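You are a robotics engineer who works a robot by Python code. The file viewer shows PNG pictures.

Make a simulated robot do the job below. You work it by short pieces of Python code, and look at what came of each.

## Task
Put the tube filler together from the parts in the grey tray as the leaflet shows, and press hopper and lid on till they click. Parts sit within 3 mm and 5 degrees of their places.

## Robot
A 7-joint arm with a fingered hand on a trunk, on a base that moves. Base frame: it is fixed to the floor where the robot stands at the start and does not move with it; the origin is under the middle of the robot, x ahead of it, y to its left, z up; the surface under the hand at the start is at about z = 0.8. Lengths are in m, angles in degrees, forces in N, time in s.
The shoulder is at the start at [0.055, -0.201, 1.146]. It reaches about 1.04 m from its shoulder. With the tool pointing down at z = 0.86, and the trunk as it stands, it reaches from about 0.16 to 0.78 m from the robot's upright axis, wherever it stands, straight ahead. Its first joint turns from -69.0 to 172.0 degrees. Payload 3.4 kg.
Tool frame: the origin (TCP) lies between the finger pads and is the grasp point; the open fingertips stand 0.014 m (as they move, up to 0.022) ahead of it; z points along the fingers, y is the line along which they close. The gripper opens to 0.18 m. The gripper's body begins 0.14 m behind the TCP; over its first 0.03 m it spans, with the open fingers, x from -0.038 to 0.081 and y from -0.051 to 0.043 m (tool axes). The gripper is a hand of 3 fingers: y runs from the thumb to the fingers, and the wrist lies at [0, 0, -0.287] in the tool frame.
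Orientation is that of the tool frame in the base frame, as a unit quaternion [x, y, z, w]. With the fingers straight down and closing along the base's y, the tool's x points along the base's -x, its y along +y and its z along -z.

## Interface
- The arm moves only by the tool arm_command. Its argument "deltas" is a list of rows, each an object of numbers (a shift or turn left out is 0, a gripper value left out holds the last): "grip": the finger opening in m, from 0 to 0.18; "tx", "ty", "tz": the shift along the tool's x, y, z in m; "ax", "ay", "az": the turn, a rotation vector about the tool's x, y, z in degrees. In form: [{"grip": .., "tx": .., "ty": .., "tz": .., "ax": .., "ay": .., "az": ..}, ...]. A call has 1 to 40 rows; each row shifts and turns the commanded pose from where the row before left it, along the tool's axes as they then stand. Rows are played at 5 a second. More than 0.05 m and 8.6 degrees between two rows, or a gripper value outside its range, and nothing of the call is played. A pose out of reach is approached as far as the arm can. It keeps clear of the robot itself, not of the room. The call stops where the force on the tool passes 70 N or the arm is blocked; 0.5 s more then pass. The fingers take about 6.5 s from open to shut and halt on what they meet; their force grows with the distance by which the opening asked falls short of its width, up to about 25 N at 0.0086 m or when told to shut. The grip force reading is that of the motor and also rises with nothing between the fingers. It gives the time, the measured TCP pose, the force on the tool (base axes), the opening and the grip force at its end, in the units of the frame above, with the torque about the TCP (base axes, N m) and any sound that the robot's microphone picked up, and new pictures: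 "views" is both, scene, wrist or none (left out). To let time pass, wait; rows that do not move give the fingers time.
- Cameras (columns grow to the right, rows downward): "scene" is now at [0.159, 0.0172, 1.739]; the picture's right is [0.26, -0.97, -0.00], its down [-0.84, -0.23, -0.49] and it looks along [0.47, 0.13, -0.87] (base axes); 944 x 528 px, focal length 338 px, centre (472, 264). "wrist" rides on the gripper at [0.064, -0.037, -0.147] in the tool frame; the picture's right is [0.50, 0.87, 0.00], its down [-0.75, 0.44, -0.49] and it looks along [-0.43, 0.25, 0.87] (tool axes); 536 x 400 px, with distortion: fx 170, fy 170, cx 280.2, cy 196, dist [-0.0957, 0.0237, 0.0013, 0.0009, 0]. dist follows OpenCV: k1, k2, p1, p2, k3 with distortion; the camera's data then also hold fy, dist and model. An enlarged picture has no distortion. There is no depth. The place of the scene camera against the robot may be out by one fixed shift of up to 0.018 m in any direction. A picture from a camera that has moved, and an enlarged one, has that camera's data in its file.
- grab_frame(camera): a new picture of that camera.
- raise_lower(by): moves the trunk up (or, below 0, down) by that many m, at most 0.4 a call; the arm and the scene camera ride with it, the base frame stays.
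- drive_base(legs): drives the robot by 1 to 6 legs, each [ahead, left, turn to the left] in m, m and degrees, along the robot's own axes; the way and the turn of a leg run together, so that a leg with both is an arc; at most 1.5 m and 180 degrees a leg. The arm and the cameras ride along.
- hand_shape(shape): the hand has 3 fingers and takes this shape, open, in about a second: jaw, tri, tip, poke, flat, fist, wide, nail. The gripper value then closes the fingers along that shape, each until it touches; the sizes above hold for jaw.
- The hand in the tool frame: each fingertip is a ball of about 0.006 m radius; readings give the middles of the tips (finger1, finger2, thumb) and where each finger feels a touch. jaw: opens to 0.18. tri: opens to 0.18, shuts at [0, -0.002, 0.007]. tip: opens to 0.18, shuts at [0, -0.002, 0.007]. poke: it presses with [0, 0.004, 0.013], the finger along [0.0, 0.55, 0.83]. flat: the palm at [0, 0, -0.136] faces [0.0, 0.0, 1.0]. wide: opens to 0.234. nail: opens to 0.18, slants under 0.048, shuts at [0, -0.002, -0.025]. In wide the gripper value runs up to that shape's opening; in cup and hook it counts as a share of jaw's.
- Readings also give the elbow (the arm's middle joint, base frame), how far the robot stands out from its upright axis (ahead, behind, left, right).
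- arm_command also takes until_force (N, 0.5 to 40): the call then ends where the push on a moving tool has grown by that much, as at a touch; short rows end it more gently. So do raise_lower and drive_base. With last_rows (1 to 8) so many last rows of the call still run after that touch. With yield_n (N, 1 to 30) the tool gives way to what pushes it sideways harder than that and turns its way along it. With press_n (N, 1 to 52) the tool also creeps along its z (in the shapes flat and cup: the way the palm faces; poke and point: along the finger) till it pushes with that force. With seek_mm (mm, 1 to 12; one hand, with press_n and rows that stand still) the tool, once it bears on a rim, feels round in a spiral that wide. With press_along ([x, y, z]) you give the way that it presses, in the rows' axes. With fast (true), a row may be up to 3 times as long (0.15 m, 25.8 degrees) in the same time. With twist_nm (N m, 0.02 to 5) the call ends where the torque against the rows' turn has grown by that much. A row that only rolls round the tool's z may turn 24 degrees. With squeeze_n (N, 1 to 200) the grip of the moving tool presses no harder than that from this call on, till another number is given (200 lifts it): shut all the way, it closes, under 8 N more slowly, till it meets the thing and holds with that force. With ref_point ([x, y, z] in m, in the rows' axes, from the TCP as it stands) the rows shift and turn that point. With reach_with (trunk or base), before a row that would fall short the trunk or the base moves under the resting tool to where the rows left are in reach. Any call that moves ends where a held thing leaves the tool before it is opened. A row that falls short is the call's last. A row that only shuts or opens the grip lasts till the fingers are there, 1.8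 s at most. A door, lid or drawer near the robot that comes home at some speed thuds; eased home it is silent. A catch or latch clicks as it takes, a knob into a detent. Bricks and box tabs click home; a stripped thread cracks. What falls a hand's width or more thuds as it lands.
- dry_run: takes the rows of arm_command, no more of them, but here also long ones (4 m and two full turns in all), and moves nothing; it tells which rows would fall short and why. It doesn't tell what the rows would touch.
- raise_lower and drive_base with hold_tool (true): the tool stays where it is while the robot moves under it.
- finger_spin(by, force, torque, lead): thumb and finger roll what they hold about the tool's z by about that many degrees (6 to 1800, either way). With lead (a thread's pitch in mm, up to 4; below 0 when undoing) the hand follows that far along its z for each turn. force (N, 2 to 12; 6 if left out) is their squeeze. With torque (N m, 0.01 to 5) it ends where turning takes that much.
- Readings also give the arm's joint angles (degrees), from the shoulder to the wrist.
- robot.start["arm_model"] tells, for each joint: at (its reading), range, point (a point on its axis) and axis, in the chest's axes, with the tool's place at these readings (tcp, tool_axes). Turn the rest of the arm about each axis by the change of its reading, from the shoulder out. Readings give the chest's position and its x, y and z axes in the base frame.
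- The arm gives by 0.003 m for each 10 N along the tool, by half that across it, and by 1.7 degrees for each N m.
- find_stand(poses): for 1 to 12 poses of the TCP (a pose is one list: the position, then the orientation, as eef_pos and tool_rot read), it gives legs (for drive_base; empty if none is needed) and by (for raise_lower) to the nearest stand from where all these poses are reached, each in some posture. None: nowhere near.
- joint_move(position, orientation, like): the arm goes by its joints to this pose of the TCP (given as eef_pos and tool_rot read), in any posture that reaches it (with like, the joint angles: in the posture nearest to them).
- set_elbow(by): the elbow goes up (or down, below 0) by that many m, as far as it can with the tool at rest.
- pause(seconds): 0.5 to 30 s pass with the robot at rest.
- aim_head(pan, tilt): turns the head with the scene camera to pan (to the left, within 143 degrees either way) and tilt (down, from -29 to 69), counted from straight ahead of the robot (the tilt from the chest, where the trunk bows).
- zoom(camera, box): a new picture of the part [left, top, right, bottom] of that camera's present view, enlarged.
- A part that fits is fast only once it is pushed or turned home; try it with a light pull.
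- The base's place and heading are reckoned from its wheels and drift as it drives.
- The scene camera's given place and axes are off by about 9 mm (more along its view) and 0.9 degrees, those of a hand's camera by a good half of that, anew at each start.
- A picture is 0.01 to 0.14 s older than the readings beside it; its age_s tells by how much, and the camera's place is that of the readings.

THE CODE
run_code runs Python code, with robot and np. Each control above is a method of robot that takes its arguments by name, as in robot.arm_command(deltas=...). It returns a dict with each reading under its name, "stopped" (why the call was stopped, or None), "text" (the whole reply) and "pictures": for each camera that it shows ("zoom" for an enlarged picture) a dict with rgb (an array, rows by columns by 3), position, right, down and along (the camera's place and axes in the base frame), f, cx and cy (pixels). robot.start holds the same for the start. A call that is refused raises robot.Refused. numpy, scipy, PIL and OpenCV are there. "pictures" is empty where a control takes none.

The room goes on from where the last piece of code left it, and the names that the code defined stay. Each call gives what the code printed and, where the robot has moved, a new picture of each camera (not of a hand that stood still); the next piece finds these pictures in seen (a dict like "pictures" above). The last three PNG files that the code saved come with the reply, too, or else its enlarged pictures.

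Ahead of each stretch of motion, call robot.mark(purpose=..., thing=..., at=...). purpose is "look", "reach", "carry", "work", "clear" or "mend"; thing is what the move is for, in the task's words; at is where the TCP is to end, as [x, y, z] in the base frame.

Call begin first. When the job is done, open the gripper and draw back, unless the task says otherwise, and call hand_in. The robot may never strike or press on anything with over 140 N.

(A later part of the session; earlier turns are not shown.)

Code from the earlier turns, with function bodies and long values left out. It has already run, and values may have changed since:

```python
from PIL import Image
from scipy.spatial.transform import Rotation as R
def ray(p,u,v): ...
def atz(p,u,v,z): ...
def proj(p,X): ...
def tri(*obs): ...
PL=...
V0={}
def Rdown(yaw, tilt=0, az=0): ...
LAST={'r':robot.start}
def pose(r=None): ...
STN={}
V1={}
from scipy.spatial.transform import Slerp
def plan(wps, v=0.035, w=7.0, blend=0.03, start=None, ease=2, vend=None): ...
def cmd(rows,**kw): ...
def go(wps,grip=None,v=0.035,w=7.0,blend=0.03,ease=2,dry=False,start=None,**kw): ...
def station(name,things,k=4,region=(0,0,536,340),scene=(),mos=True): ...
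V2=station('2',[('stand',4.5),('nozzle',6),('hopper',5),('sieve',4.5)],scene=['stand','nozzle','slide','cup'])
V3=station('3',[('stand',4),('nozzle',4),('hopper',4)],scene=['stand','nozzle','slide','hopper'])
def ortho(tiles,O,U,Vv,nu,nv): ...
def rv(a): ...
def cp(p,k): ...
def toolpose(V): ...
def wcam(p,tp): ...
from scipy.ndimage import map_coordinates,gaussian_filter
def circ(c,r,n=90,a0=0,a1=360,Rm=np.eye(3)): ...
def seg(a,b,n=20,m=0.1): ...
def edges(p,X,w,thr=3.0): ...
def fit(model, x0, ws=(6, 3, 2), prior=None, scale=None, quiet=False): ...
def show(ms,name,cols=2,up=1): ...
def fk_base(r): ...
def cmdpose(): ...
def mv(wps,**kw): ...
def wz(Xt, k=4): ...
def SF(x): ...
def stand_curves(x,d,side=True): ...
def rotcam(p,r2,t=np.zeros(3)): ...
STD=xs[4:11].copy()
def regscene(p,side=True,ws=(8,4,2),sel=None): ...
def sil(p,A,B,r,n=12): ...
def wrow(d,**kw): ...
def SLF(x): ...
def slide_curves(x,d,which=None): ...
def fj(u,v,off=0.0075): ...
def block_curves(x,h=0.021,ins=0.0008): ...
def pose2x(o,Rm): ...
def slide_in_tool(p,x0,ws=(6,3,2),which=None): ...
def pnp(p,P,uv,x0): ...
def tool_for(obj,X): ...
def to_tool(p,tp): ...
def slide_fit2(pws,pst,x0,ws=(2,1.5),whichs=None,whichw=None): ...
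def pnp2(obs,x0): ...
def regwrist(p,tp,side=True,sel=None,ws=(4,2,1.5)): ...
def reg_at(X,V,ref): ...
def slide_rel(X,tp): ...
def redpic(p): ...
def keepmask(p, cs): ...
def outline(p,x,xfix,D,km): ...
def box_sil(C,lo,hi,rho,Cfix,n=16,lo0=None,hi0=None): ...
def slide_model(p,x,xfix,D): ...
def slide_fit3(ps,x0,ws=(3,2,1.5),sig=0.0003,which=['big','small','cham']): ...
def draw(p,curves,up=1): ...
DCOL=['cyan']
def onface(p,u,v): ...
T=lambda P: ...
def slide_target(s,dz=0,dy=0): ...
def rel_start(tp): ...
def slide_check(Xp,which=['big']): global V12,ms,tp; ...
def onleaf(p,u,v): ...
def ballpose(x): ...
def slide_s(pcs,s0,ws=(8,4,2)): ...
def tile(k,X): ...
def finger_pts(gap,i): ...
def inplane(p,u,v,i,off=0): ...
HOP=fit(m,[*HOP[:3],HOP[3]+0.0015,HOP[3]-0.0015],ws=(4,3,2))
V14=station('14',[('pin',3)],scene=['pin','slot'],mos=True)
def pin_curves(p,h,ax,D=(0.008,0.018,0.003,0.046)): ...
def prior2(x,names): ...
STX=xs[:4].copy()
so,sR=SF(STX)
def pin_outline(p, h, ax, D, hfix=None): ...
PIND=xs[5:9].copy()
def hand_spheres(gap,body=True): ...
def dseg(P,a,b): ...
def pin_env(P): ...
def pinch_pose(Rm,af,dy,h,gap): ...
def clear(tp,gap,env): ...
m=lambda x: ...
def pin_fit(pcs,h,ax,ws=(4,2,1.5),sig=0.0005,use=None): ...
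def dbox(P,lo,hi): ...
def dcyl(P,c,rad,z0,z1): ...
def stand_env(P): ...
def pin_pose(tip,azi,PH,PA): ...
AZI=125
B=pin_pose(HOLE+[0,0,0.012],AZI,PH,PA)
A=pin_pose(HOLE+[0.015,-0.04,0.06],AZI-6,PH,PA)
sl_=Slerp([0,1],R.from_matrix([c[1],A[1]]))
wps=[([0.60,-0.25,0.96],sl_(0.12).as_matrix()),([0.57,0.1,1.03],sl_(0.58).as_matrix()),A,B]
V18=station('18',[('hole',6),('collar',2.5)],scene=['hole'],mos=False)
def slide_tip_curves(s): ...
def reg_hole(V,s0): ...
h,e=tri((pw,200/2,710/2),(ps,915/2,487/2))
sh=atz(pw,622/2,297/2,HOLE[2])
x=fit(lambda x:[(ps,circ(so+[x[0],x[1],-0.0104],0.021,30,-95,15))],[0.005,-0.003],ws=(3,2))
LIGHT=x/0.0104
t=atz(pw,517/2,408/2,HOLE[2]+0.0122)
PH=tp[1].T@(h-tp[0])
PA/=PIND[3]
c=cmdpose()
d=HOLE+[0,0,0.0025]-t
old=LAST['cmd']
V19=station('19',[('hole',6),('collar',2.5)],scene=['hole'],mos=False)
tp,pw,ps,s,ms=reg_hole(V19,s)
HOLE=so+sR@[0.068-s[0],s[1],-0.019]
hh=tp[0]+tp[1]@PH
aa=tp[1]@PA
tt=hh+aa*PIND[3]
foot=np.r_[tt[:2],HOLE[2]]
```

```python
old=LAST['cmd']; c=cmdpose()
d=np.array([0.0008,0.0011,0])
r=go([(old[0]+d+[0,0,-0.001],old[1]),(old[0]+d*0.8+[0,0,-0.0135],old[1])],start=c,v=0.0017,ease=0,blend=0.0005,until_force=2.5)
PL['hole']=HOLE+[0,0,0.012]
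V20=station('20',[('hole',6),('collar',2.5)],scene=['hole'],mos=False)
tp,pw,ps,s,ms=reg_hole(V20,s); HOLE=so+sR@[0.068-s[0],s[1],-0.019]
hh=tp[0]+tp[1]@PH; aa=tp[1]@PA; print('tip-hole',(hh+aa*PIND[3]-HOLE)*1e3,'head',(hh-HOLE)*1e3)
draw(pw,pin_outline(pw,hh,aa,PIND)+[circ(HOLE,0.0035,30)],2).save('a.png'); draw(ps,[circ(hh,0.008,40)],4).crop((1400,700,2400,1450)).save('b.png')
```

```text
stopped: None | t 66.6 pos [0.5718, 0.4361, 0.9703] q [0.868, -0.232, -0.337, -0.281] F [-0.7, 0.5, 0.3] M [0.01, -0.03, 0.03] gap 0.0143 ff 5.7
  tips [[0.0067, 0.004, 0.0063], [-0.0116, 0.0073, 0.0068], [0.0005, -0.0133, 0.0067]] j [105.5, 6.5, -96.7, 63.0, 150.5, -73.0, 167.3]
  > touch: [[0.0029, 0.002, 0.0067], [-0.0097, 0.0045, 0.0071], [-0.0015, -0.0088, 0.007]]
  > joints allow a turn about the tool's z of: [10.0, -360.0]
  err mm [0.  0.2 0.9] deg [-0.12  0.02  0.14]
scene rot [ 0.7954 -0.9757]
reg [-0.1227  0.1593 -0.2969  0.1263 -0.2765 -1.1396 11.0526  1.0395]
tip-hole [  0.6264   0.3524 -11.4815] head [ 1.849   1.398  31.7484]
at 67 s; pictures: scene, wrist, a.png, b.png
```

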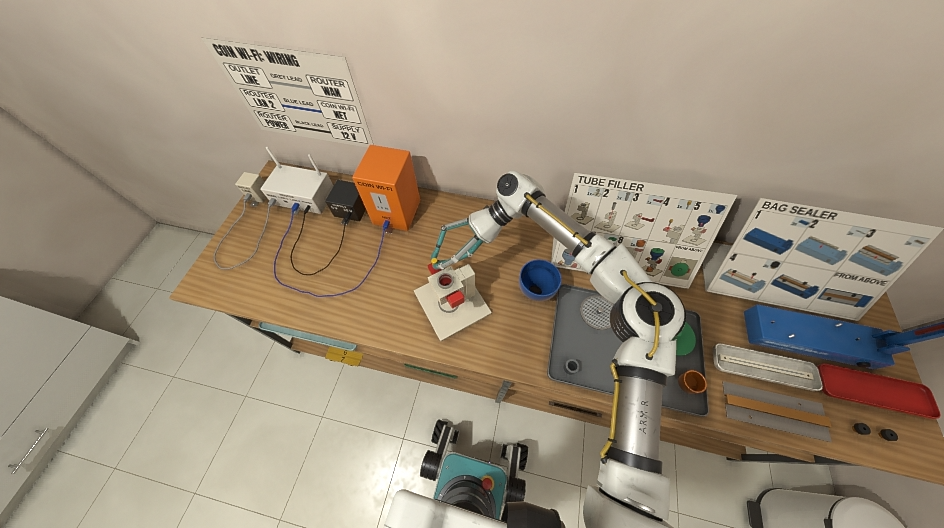

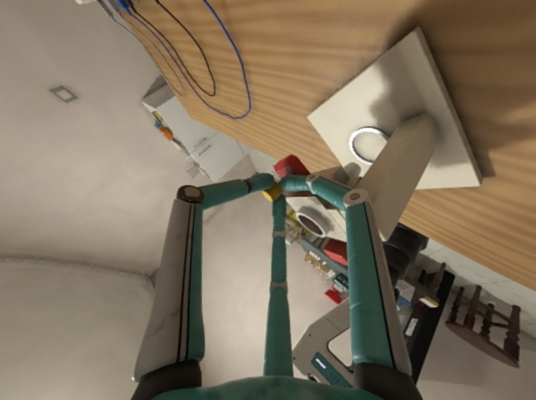

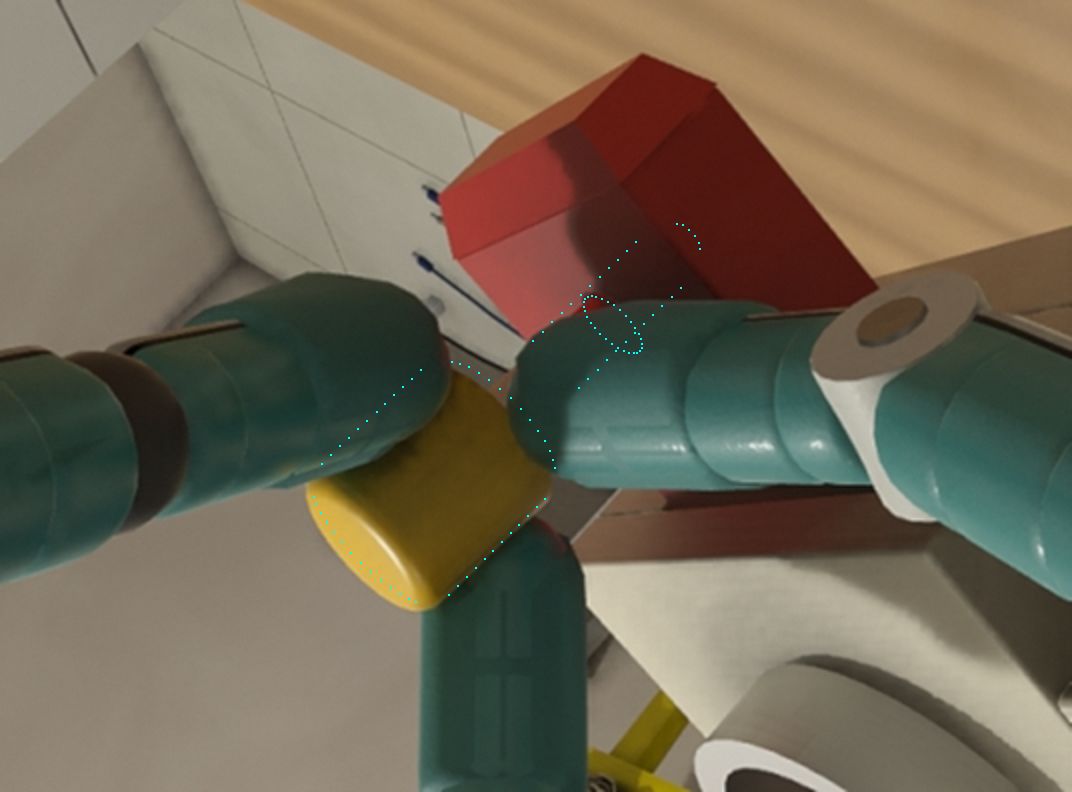

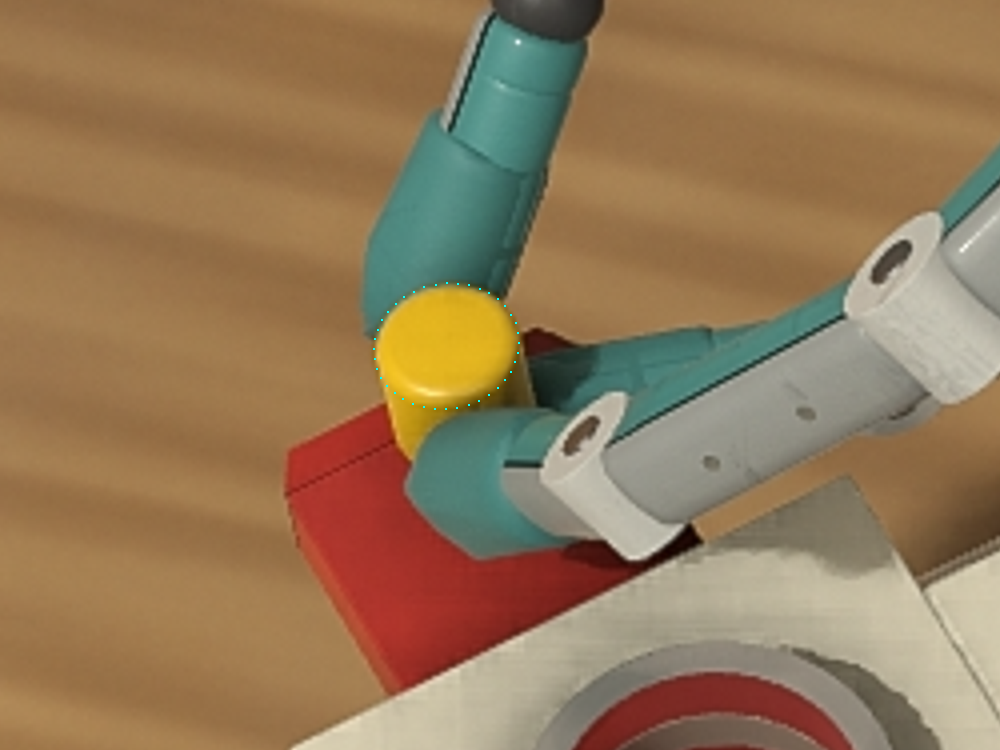

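```python
bk=-np.array([np.cos(np.radians(AZI)),np.sin(np.radians(AZI)),0]); up=np.array([0,0,1.])
robot.mark(purpose='clear',thing='pin',at=list(pose()[0]+bk*0.015+up*0.02))
r=cmd([wrow(up*0.0012+[-0.0005,-0.0004,0],grip=0.018),wrow(up*0.0012,grip=0.021),wrow(up*0.0012+bk*0.0003,grip=0.025),wrow(up*0.0012+bk*0.0007),wrow(up*0.001+bk*0.001),wrow(up*0.001+bk*0.0015)])
V21=station('21',[('hole',6),('collar',2.5)],scene=['hole'],mos=False)
tp,pw,ps,s,ms=reg_hole(V21,s); HOLE=so+sR@[0.068-s[0],s[1],-0.019]
hh=HOLE+[0,0,0.0165]
draw(pw,pin_outline(pw,hh,[0,0,-1],PIND)+[circ(HOLE,0.0035,30)],2).save('a.png'); draw(ps,[circ(hh,0.008,40)],4).crop((1400,700,2400,1450)).save('b.png')
```

```text
stopped: None | t 68.1 pos [0.5734, 0.4334, 0.9762] q [0.868, -0.232, -0.337, -0.281] F [0.4, -0.7, 0.1] M [0.0, 0.0, -0.02] gap 0.0259 ff 0.0
  tips [[0.0165, 0.009, 0.0074], [-0.0158, 0.0094, 0.0071], [0.0003, -0.0188, 0.007]] j [105.9, 6.9, -96.4, 63.0, 150.5, -73.5, 167.6]
  > joints allow a turn about the tool's z of: [10.0, -360.0]
scene rot [ 0.7671 -0.9221]
reg [ 0.3114 -0.9398 -0.7937  0.3038 -1.082  -0.5588 11.1692  1.1182]
at 68 s; pictures: scene, wrist, a.png, b.png
```

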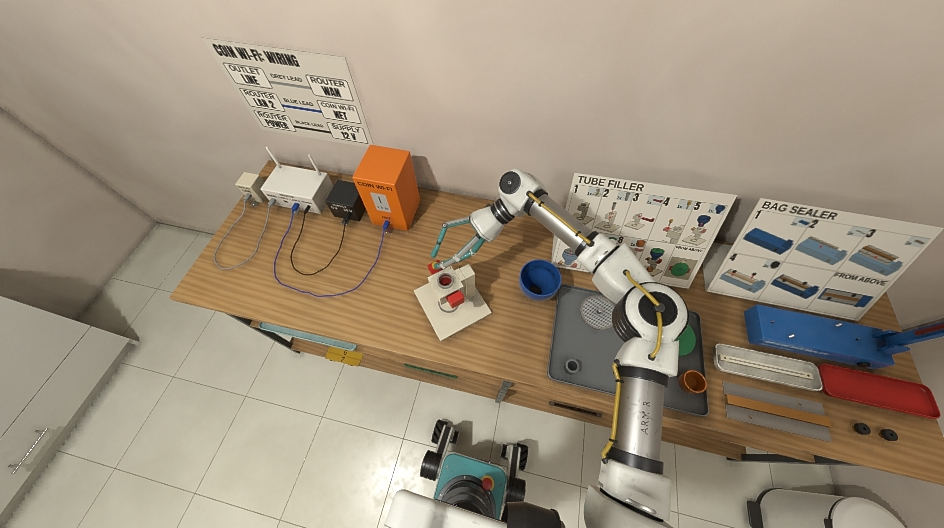

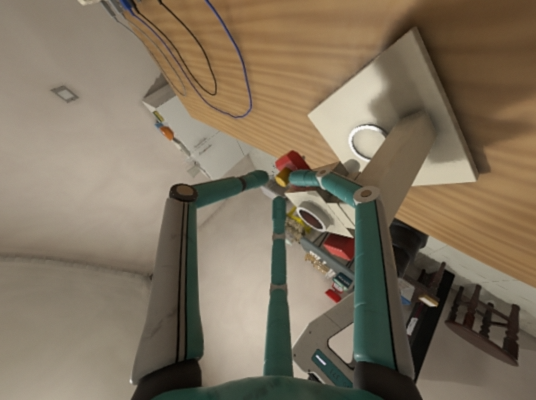

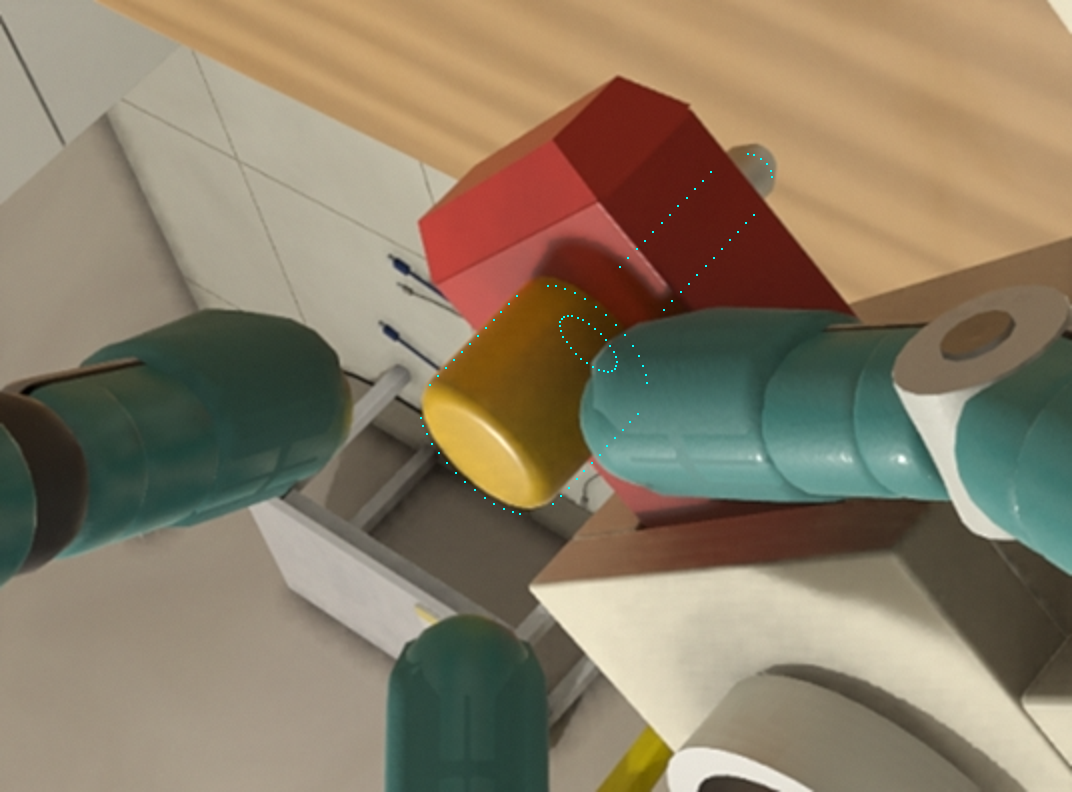

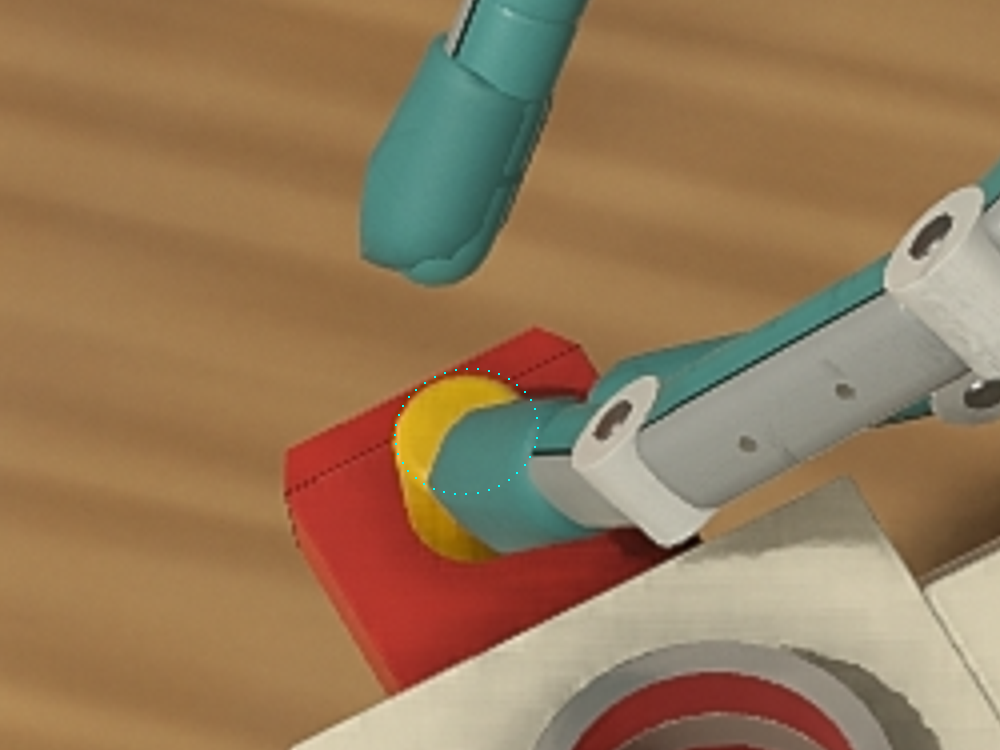

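```python
DCOL[0]='red'
hz=[cp(V0['w','hopper'],'w0'),cp(V1['w','hopper'],'w1'),cp(V2['w','hopper'],'w2'),cp(V3['w','hopper'],'w3'),cp(V14['s','hopper'],'s14')]
for p in hz: edges(p,circ(so,0.02),2)
m=lambda x:[(z,circ(x[:3],x[k],200)) for i,p in enumerate(hz) for z in [rotcam(p,x[5+2*i:7+2*i])] for k in (3,4)]
xs=fit(m,np.r_[HOP[:3],0.058,0.055,np.zeros(10)],ws=(2.5,2,1.5),prior=lambda x:np.r_[x[5:]/0.0007,(x[3]-x[4]-0.003)/0.00002]); HOP=xs[:5].copy(); print('hopper',xs)
def ringat(z,rad,n=120): return circ([HOP[0],HOP[1],z],rad,n)
side=cp(tile('w9',[HOP[0],HOP[1],0.81]),'w9')
w9=[cp(t,'w9') for t in STN['w9']['tiles']]; v=HOP[:2]-w9[0]['position'][:2]; v/=np.linalg.norm(v); rt=np.array([v[1],-v[0],0])
im=Image.fromarray(ortho(w9,np.array([HOP[0],HOP[1],0.93])-rt*0.08,rt*0.0002,np.array([0,0,-0.0002]),800,800)); im.save('b.png')
prof=[(0.7995,0.027),(0.8225,0.027),(0.8635,0.058),(HOP[2],0.058)]
show([(z,ringat(a,b)) for z in (hz[1],hz[2],side,hz[4]) for a,b in prof+[(0.8225,0.0215),(0.8675,0.055),(0.8675,0.048)]],'a.png',2)
sv=[cp(V0['w','sieve'],'w0'),cp(V2['w','sieve'],'w2'),cp(V14['s','sieve'],'s14')]
X,e=tri((sv[0],274,201),(sv[2],440,263)); m=lambda x:[(z,circ(x[:3],x[3],150)) for z in sv]
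SIV=fit(m,[*X,0.053],ws=(4,3,2)); print('sieve',SIV,'knob',tri((sv[0],267,214),(sv[1],762-536,550-396),(sv[2],450,246)))
lz=[cp(V1['w','lid'],'w1'),cp(V14['s','lid'],'s14')]+[cp(t,'w14') for t in STN['w14']['tiles'] if any(0<u<536 and 0<v_<396 for u,v_ in proj(t,circ([0.598,-0.245,0.815],0.059,8)))]
kn=tri((cp(V0['w','pin'],'w0'),414,645-396),(cp(V1['w','pin'],'w1'),952-536,654-396),(sv[2],911,380)); print('lid knob',kn)
m=lambda x:[(z,circ(x[:3],x[3],150)) for z in lz]
LID=fit(m,[kn[0][0],kn[0][1],0.812,0.059],ws=(8,4,2)); print('lid',LID)
show(m(LID)[:2]+[(z,circ(kn[0],0.012,40)) for z in lz[:2]]+[(z,circ(LID[:3],0.012,40)) for z in lz[:2]],'c.png',2)
```

```text
med px [0.0, 0.2, 0.0, 0.0, 0.0, 0.0, 0.3, 0.2, 0.0, 0.0]
hopper [ 0.6338  0.1601  0.8988  0.058   0.0549  0.0006  0.0002  0.0005 -0.0002  0.0014  0.0004 -0.     -0.0007 -0.0006  0.0004]
a.png cell 944 528
   med px [0.0, 0.0, 0.2]
sieve [ 0.615  -0.0321  0.8065  0.0536] knob (array([ 0.6173, -0.0332,  0.8193]), [0.0007, 0.0004, 0.0006])
lid knob (array([ 0.5998, -0.2447,  0.8284]), [0.0014, 0.0005, 0.0016])
   med px [0.2, 0.2, 0.2, 0.2, 0.2, 0.2, 0.3]
lid [ 0.5995 -0.2425  0.8121  0.0588]
c.png cell 944 528
at 68 s; pictures: b.png, a.png, c.png
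```

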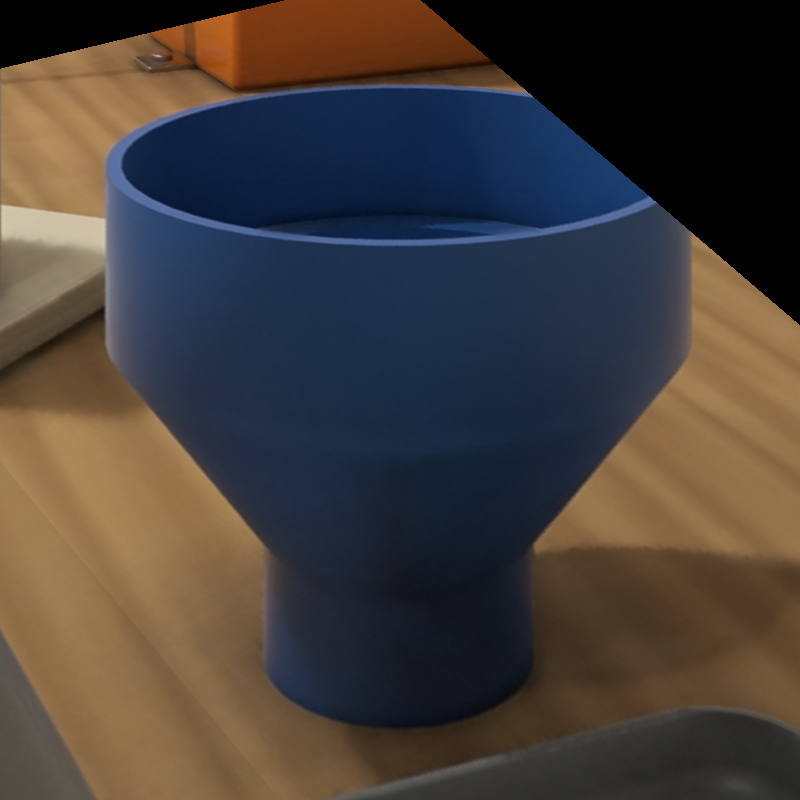

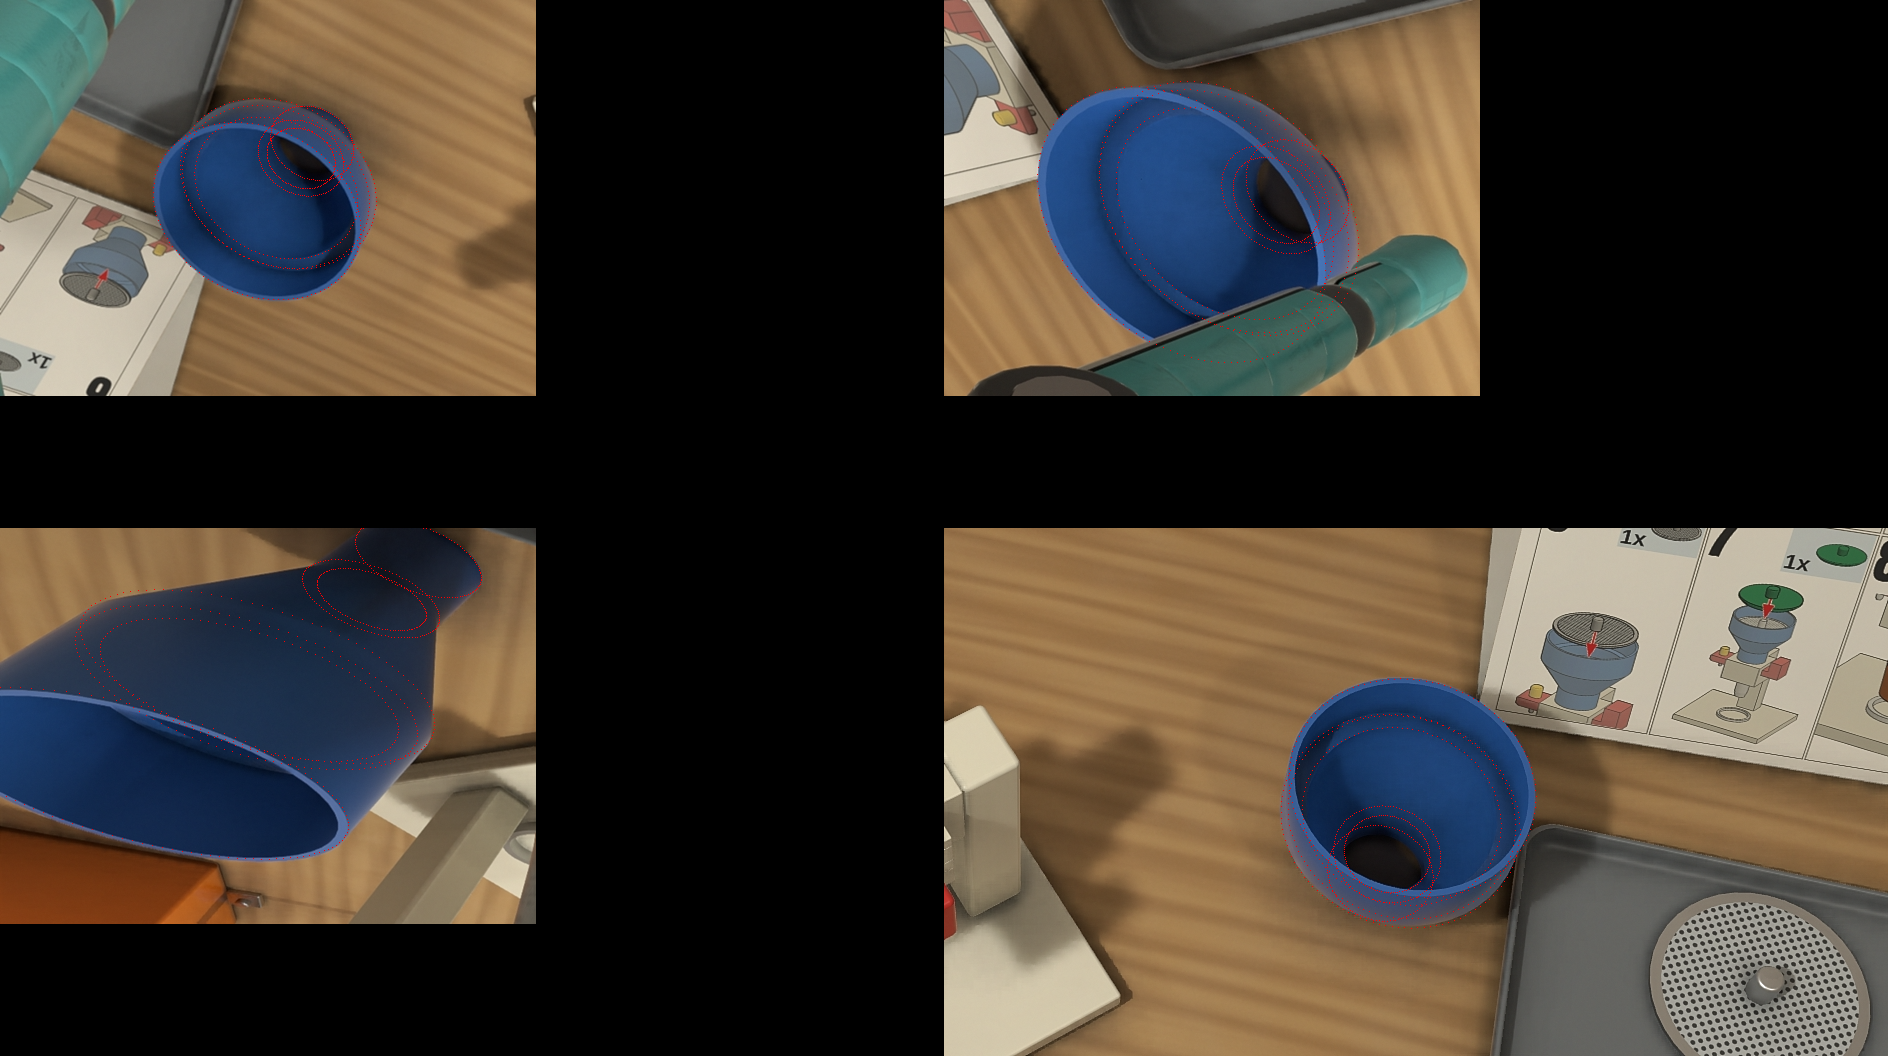

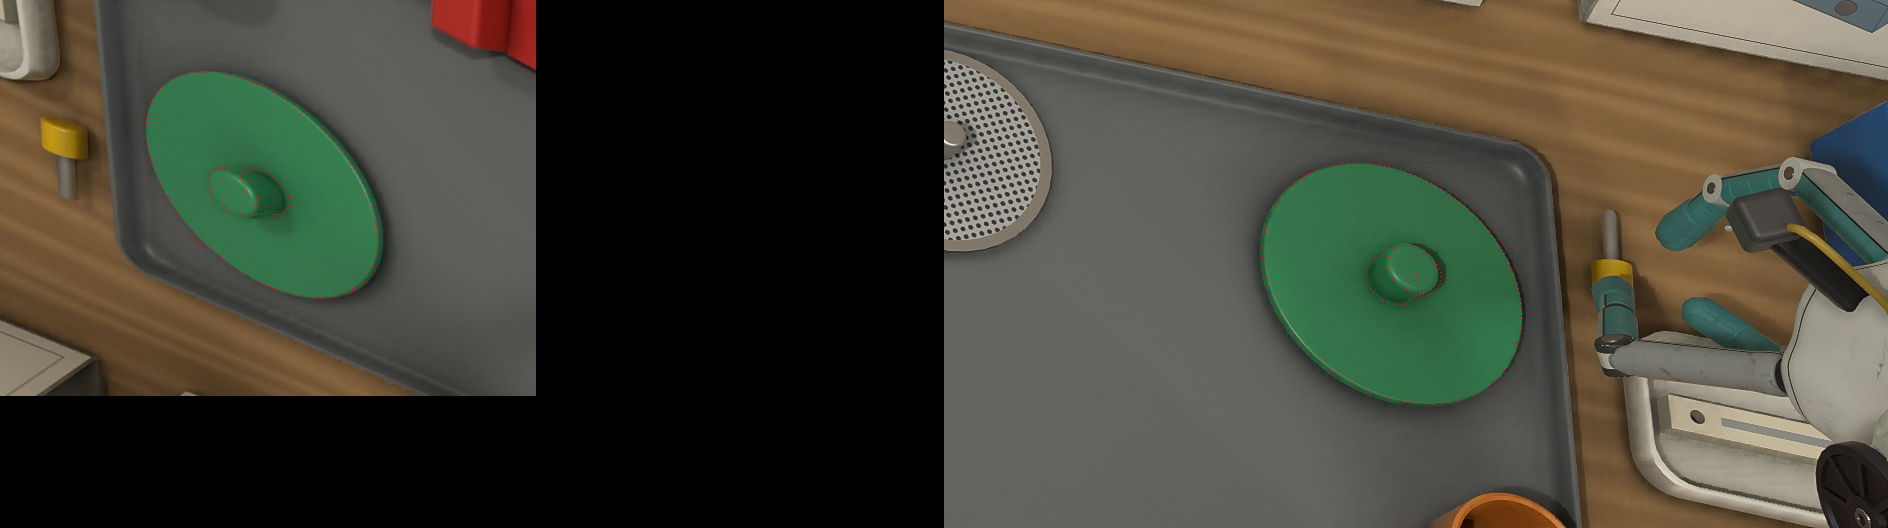

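```python
Yv=Rdown(-135); HG=np.array([HOP[0],HOP[1],0.892])
robot.mark(purpose='reach',thing='hopper',at=list(HG))
c=cmdpose()
wps=[(c[0]+bk*0.035+up*0.05,c[1]),(HG+[-0.005,0.02,0.09],Rdown(-140,4,125)),(HG+[0,0,0.035],Yv)]
go(wps,start=c,v=0.025,w=6,blend=0.035,dry=True)
r=go(wps,start=c,v=0.025,w=6,blend=0.035,grip=lambda i,n:None if i<2 else 0.136)
PL['hopper']=HOP[:3]
V22=station('22',[('hopper',2.5)],scene=['slot'],mos=False)
tp=toolpose(V22); pw=wcam(V22['w','hopper'],tp)
m=lambda x:[(pw,circ(x[:3],HOP[k],200)) for k in (3,4)]
x=fit(m,HOP[:3],ws=(3,2)); print(x); HOP2=x; show(m(x),'a.png',1,2)
```

```text
21 every row is in reach
fingertips at the last pose, as now bent (base frame): [[0.652, 0.165, 0.92], [0.629, 0.142, 0.92], [0.621, 0.173, 0.92]]
stopped: None | t 72.9 pos [0.6345, 0.1597, 0.9257] q [0.924, 0.384, -0.001, 0.0] F [0.6, 0.3, 0.4] M [-0.01, 0.01, -0.03] gap 0.1362 ff 0.0
  tips [[0.0638, 0.0367, 0.0083], [-0.0642, 0.0376, 0.0082], [0.0004, -0.0738, 0.006]] j [116.3, 24.8, -105.9, 94.9, 107.0, -81.6, 111.3]
  > joints allow a turn about the tool's z of: [80.0, -280.0]
  err mm [ 0.7 -0.4 -1.3] deg [-0.04  0.11  0.13]
   med px [0.2, 0.0]
[0.634  0.1599 0.8986]
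a.png cell 1072 792
at 73 s; pictures: scene, wrist, a.png
```

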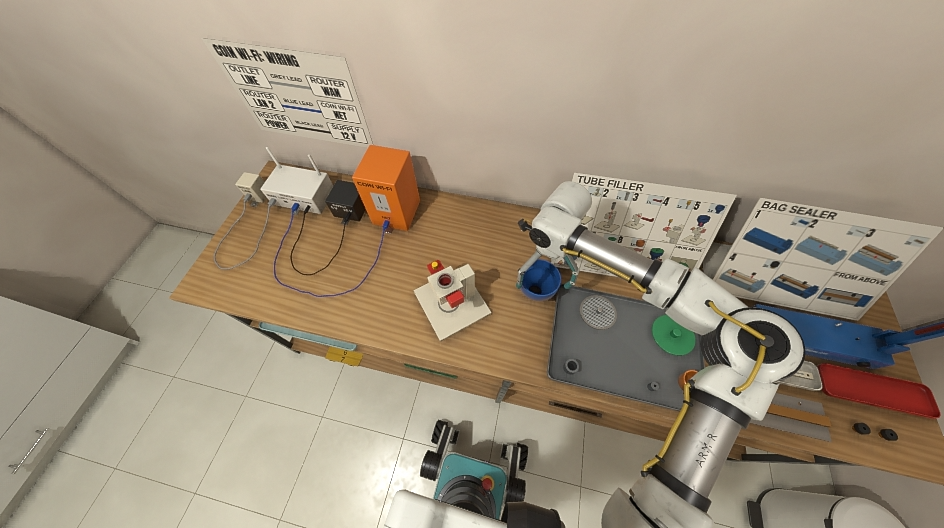

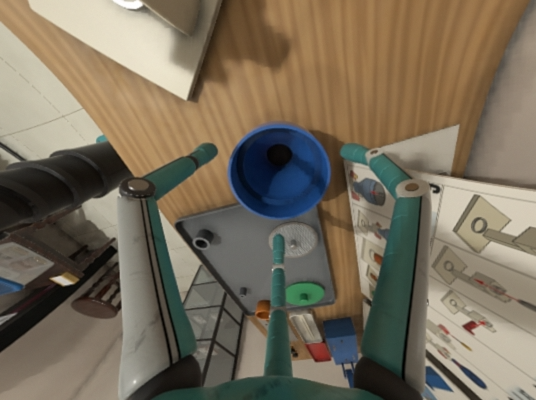

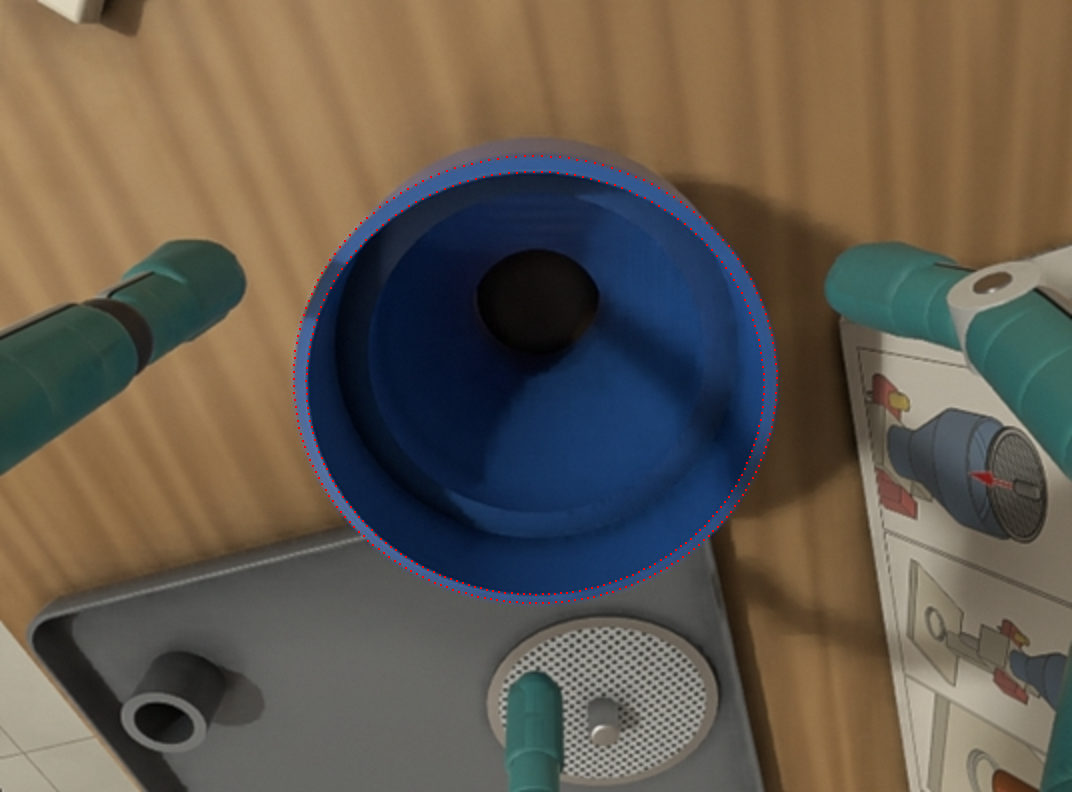

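```python
def boost(p):
    q=dict(p); q['_g']=gaussian_filter(np.log(p['rgb'].astype(float)+12)*150,(1.0,1.0,0)); return q
pb=boost(pw); sb=boost(hz[4]); c0=HOP2
m=lambda x:[(z,circ([c0[0],c0[1],c0[2]-x[0]],x[1],120)) for z in (pb,sb)]+[(z,circ([c0[0],c0[1],c0[2]-x[2]],x[3],60)) for z in (pb,)]
HD=fit(m,[0.031,0.048,0.085,0.019],ws=(6,3,2)); print('ledge depth,r / throat depth,r',HD)
HG=np.r_[HOP2[:2],0.892]
r=mv([(HG,Yv)],v=0.012,ease=1,grip=0.13)
r=cmd([dict(grip=0.0)],squeeze_n=22)
def hop_curves(o,Rm): return [circ(o,HOP[3],200,Rm=Rm),circ(o,HOP[4],200,Rm=Rm),circ(o+Rm[:,2]*HD[0],HD[1],120,Rm=Rm),circ(o+Rm[:,2]*HD[2],HD[3],60,Rm=Rm)]
def hop_fit(x0,ws=(3,2,1.5),extra=()):
    p=boost(wz([0,0,0.005],2.2)); m=lambda x:[(p,c) for c in hop_curves(x[:3],rv([x[3],x[4],0]))]+[(z,c) for z in extra for c in hop_curves(x[:3],rv([x[3],x[4],0]))[:2]]
    x=fit(m,x0,ws=ws,scale=[.001]*3+[.01]*2); print('hopper in tool',x[:3]*1e3,np.degrees(x[3:])); return x,m(x)
tp=pose(); HX,ms=hop_fit(np.r_[tp[1].T@(HOP2-tp[0]),0,0],ws=(4,3,2)); show(ms,'a.png',1,2)
```

```text
med px [0.2, 1.2, 0.6]
ledge depth,r / throat depth,r [0.0288 0.0459 0.0902 0.0186]
stopped: None | t 74.1 pos [0.633, 0.1616, 0.8922] q [0.924, 0.384, -0.001, 0.001] F [0.6, 0.2, 0.6] M [0.02, -0.02, 0.0] gap 0.1313 ff 0.0
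  tips [[0.061, 0.0356, 0.0079], [-0.061, 0.0367, 0.0077], [0.0005, -0.0704, 0.0089]] j [114.3, 24.8, -108.0, 96.0, 104.8, -78.5, 112.1]
  > joints allow a turn about the tool's z of: [60.0, -280.0]
  err mm [-1.   1.7  0.2] deg [-0.15  0.06  0.13]
stopped: None | t 75.7 pos [0.633, 0.1615, 0.8919] q [0.924, 0.384, -0.001, 0.001] F [0.1, -1.0, -0.2] M [-0.03, 0.01, 0.02] gap 0.1066 ff 21.9
  tips [[0.0518, 0.0305, 0.008], [-0.0521, 0.0323, 0.0058], [0.0004, -0.0587, 0.0071]] j [114.3, 24.8, -108.0, 96.0, 104.8, -78.5, 112.2]
  > mean force: [0.12, -0.02, -0.05]
  > touch: [[0.0493, 0.0299, 0.0074], [-0.0504, 0.0298, 0.0076], [-0.0002, -0.0566, 0.0065]]
  > joints allow a turn about the tool's z of: [60.0, -280.0]
   med px [0.2, 0.2, 0.2, 0.9]
hopper in tool [-0.1389  1.4132 -7.4565] [0.6199 0.0182]
a.png cell 1072 792
at 76 s; pictures: scene, wrist, a.png
```

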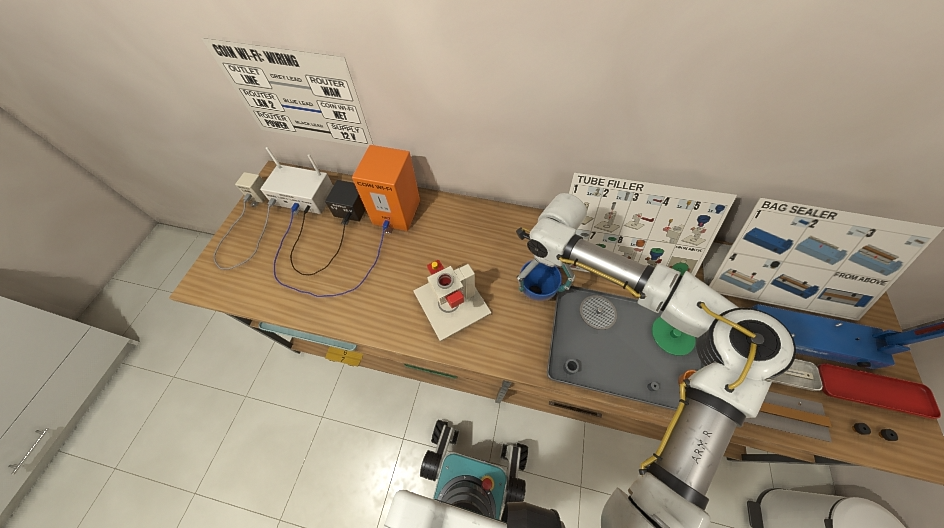

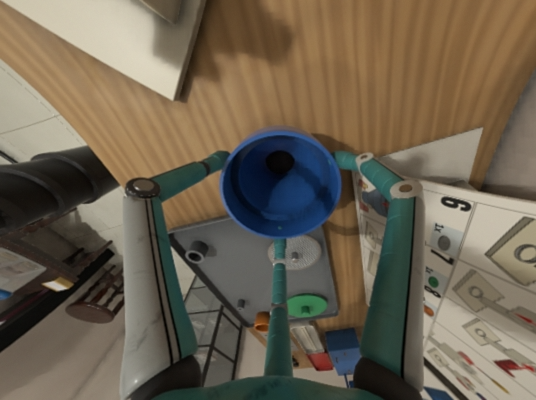

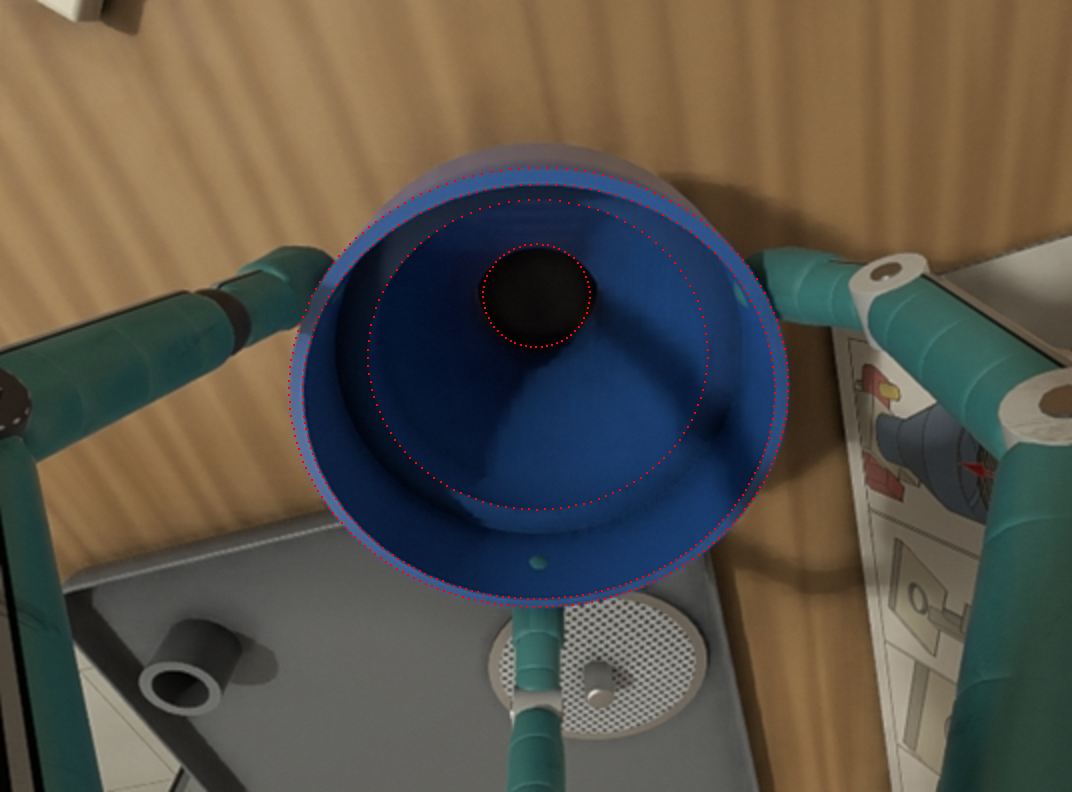

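```python
HH=0.0995
def hop_pose(zb,X,yaw=Yv,dxy=(0,0)):
    Rh=rv([X[3],X[4],0]); Rm=yaw@Rh.T; return np.array([so[0]+dxy[0],so[1]+dxy[1],zb+HH])-Rm@X[:3],Rm
robot.mark(purpose='carry',thing='hopper',at=list(hop_pose(so[2]-0.0104,HX)[0]))
B=hop_pose(so[2]+0.008,HX); c=cmdpose()
wps=[(c[0]+[-0.004,0.004,0.10],Yv),([0.60,0.235,1.088],B[1]),(B[0]+[0,0,0.02],B[1]),B]
go(wps,start=c,v=0.03,blend=0.04,dry=True)
r=go(wps,start=c,v=0.03,blend=0.04,ease=3)
def hop_check():
    global V23,tp,HX,ps,pw
    PL['hop']=so+[0,0,0.04]
    V23=station('23',[('collar',2.2)],scene=['hop'],mos=False); tp=toolpose(V23)
    ps=regscene(V23['s','hop'],sel=[2,3,10]); pw=wcam(V23['w','collar'],tp)
    HX,ms=hop_fit(HX)
    o=tp[0]+tp[1]@HX[:3]; Rm=tp[1]@rv([HX[3],HX[4],0]); print('rim',(o-so)*1e3,'bottom',(o+Rm[:,2]*HH-so)*1e3)
    x=fit(lambda x:[(ps,c) for c in hop_curves(np.r_[x,o[2]],Rm)[:2]],o[:2],ws=(3,2,1.5)); print('rim by scene',(x-so[:2])*1e3)
    cs=hop_curves(o,Rm)+[circ(o+Rm[:,2]*HH,0.027,Rm=Rm)]+stand_curves(STX,STD,False)
    draw(pw,cs,2).save('a.png'); draw(ps,cs,2).save('b.png')
hop_check()
```

```text
17 every row is in reach
fingertips at the last pose, as now bent (base frame): [[0.583, 0.418, 1.059], [0.51, 0.344, 1.06], [0.482, 0.445, 1.059]]
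stopped: None | t 79.8 pos [0.5244, 0.4038, 1.0665] q [0.923, 0.384, 0.003, 0.004] F [0.9, 0.5, -0.6] M [-0.01, -0.01, -0.01] gap 0.107 ff 21.4
  tips [[0.0517, 0.0319, 0.0079], [-0.0531, 0.0323, 0.0069], [0.0004, -0.0587, 0.0071]] j [128.7, -3.0, -94.7, 81.8, 121.7, -89.1, 128.1]
  > touch: [[0.0497, 0.0302, 0.0079], [-0.0503, 0.0299, 0.0073], [0.0003, -0.0562, 0.0072]]
  > joints allow a turn about the tool's z of: [70.0, -300.0]
  err mm [0.1 0.2 0.3] deg [ 0.16 -0.07  0.18]
scene rot [ 0.885  -2.3636]
   med px [0.2, 0.2, 0.2, 1.0]
hopper in tool [-0.3647  1.4051 -7.2494] [ 0.526  -0.0331]
rim [  0.2303   0.341  107.2921] bottom [0.3781 0.3539 7.7922]
   med px [0.7, 0.5]
rim by scene [0.215  0.6838]
at 80 s; pictures: scene, wrist, a.png, b.png
```

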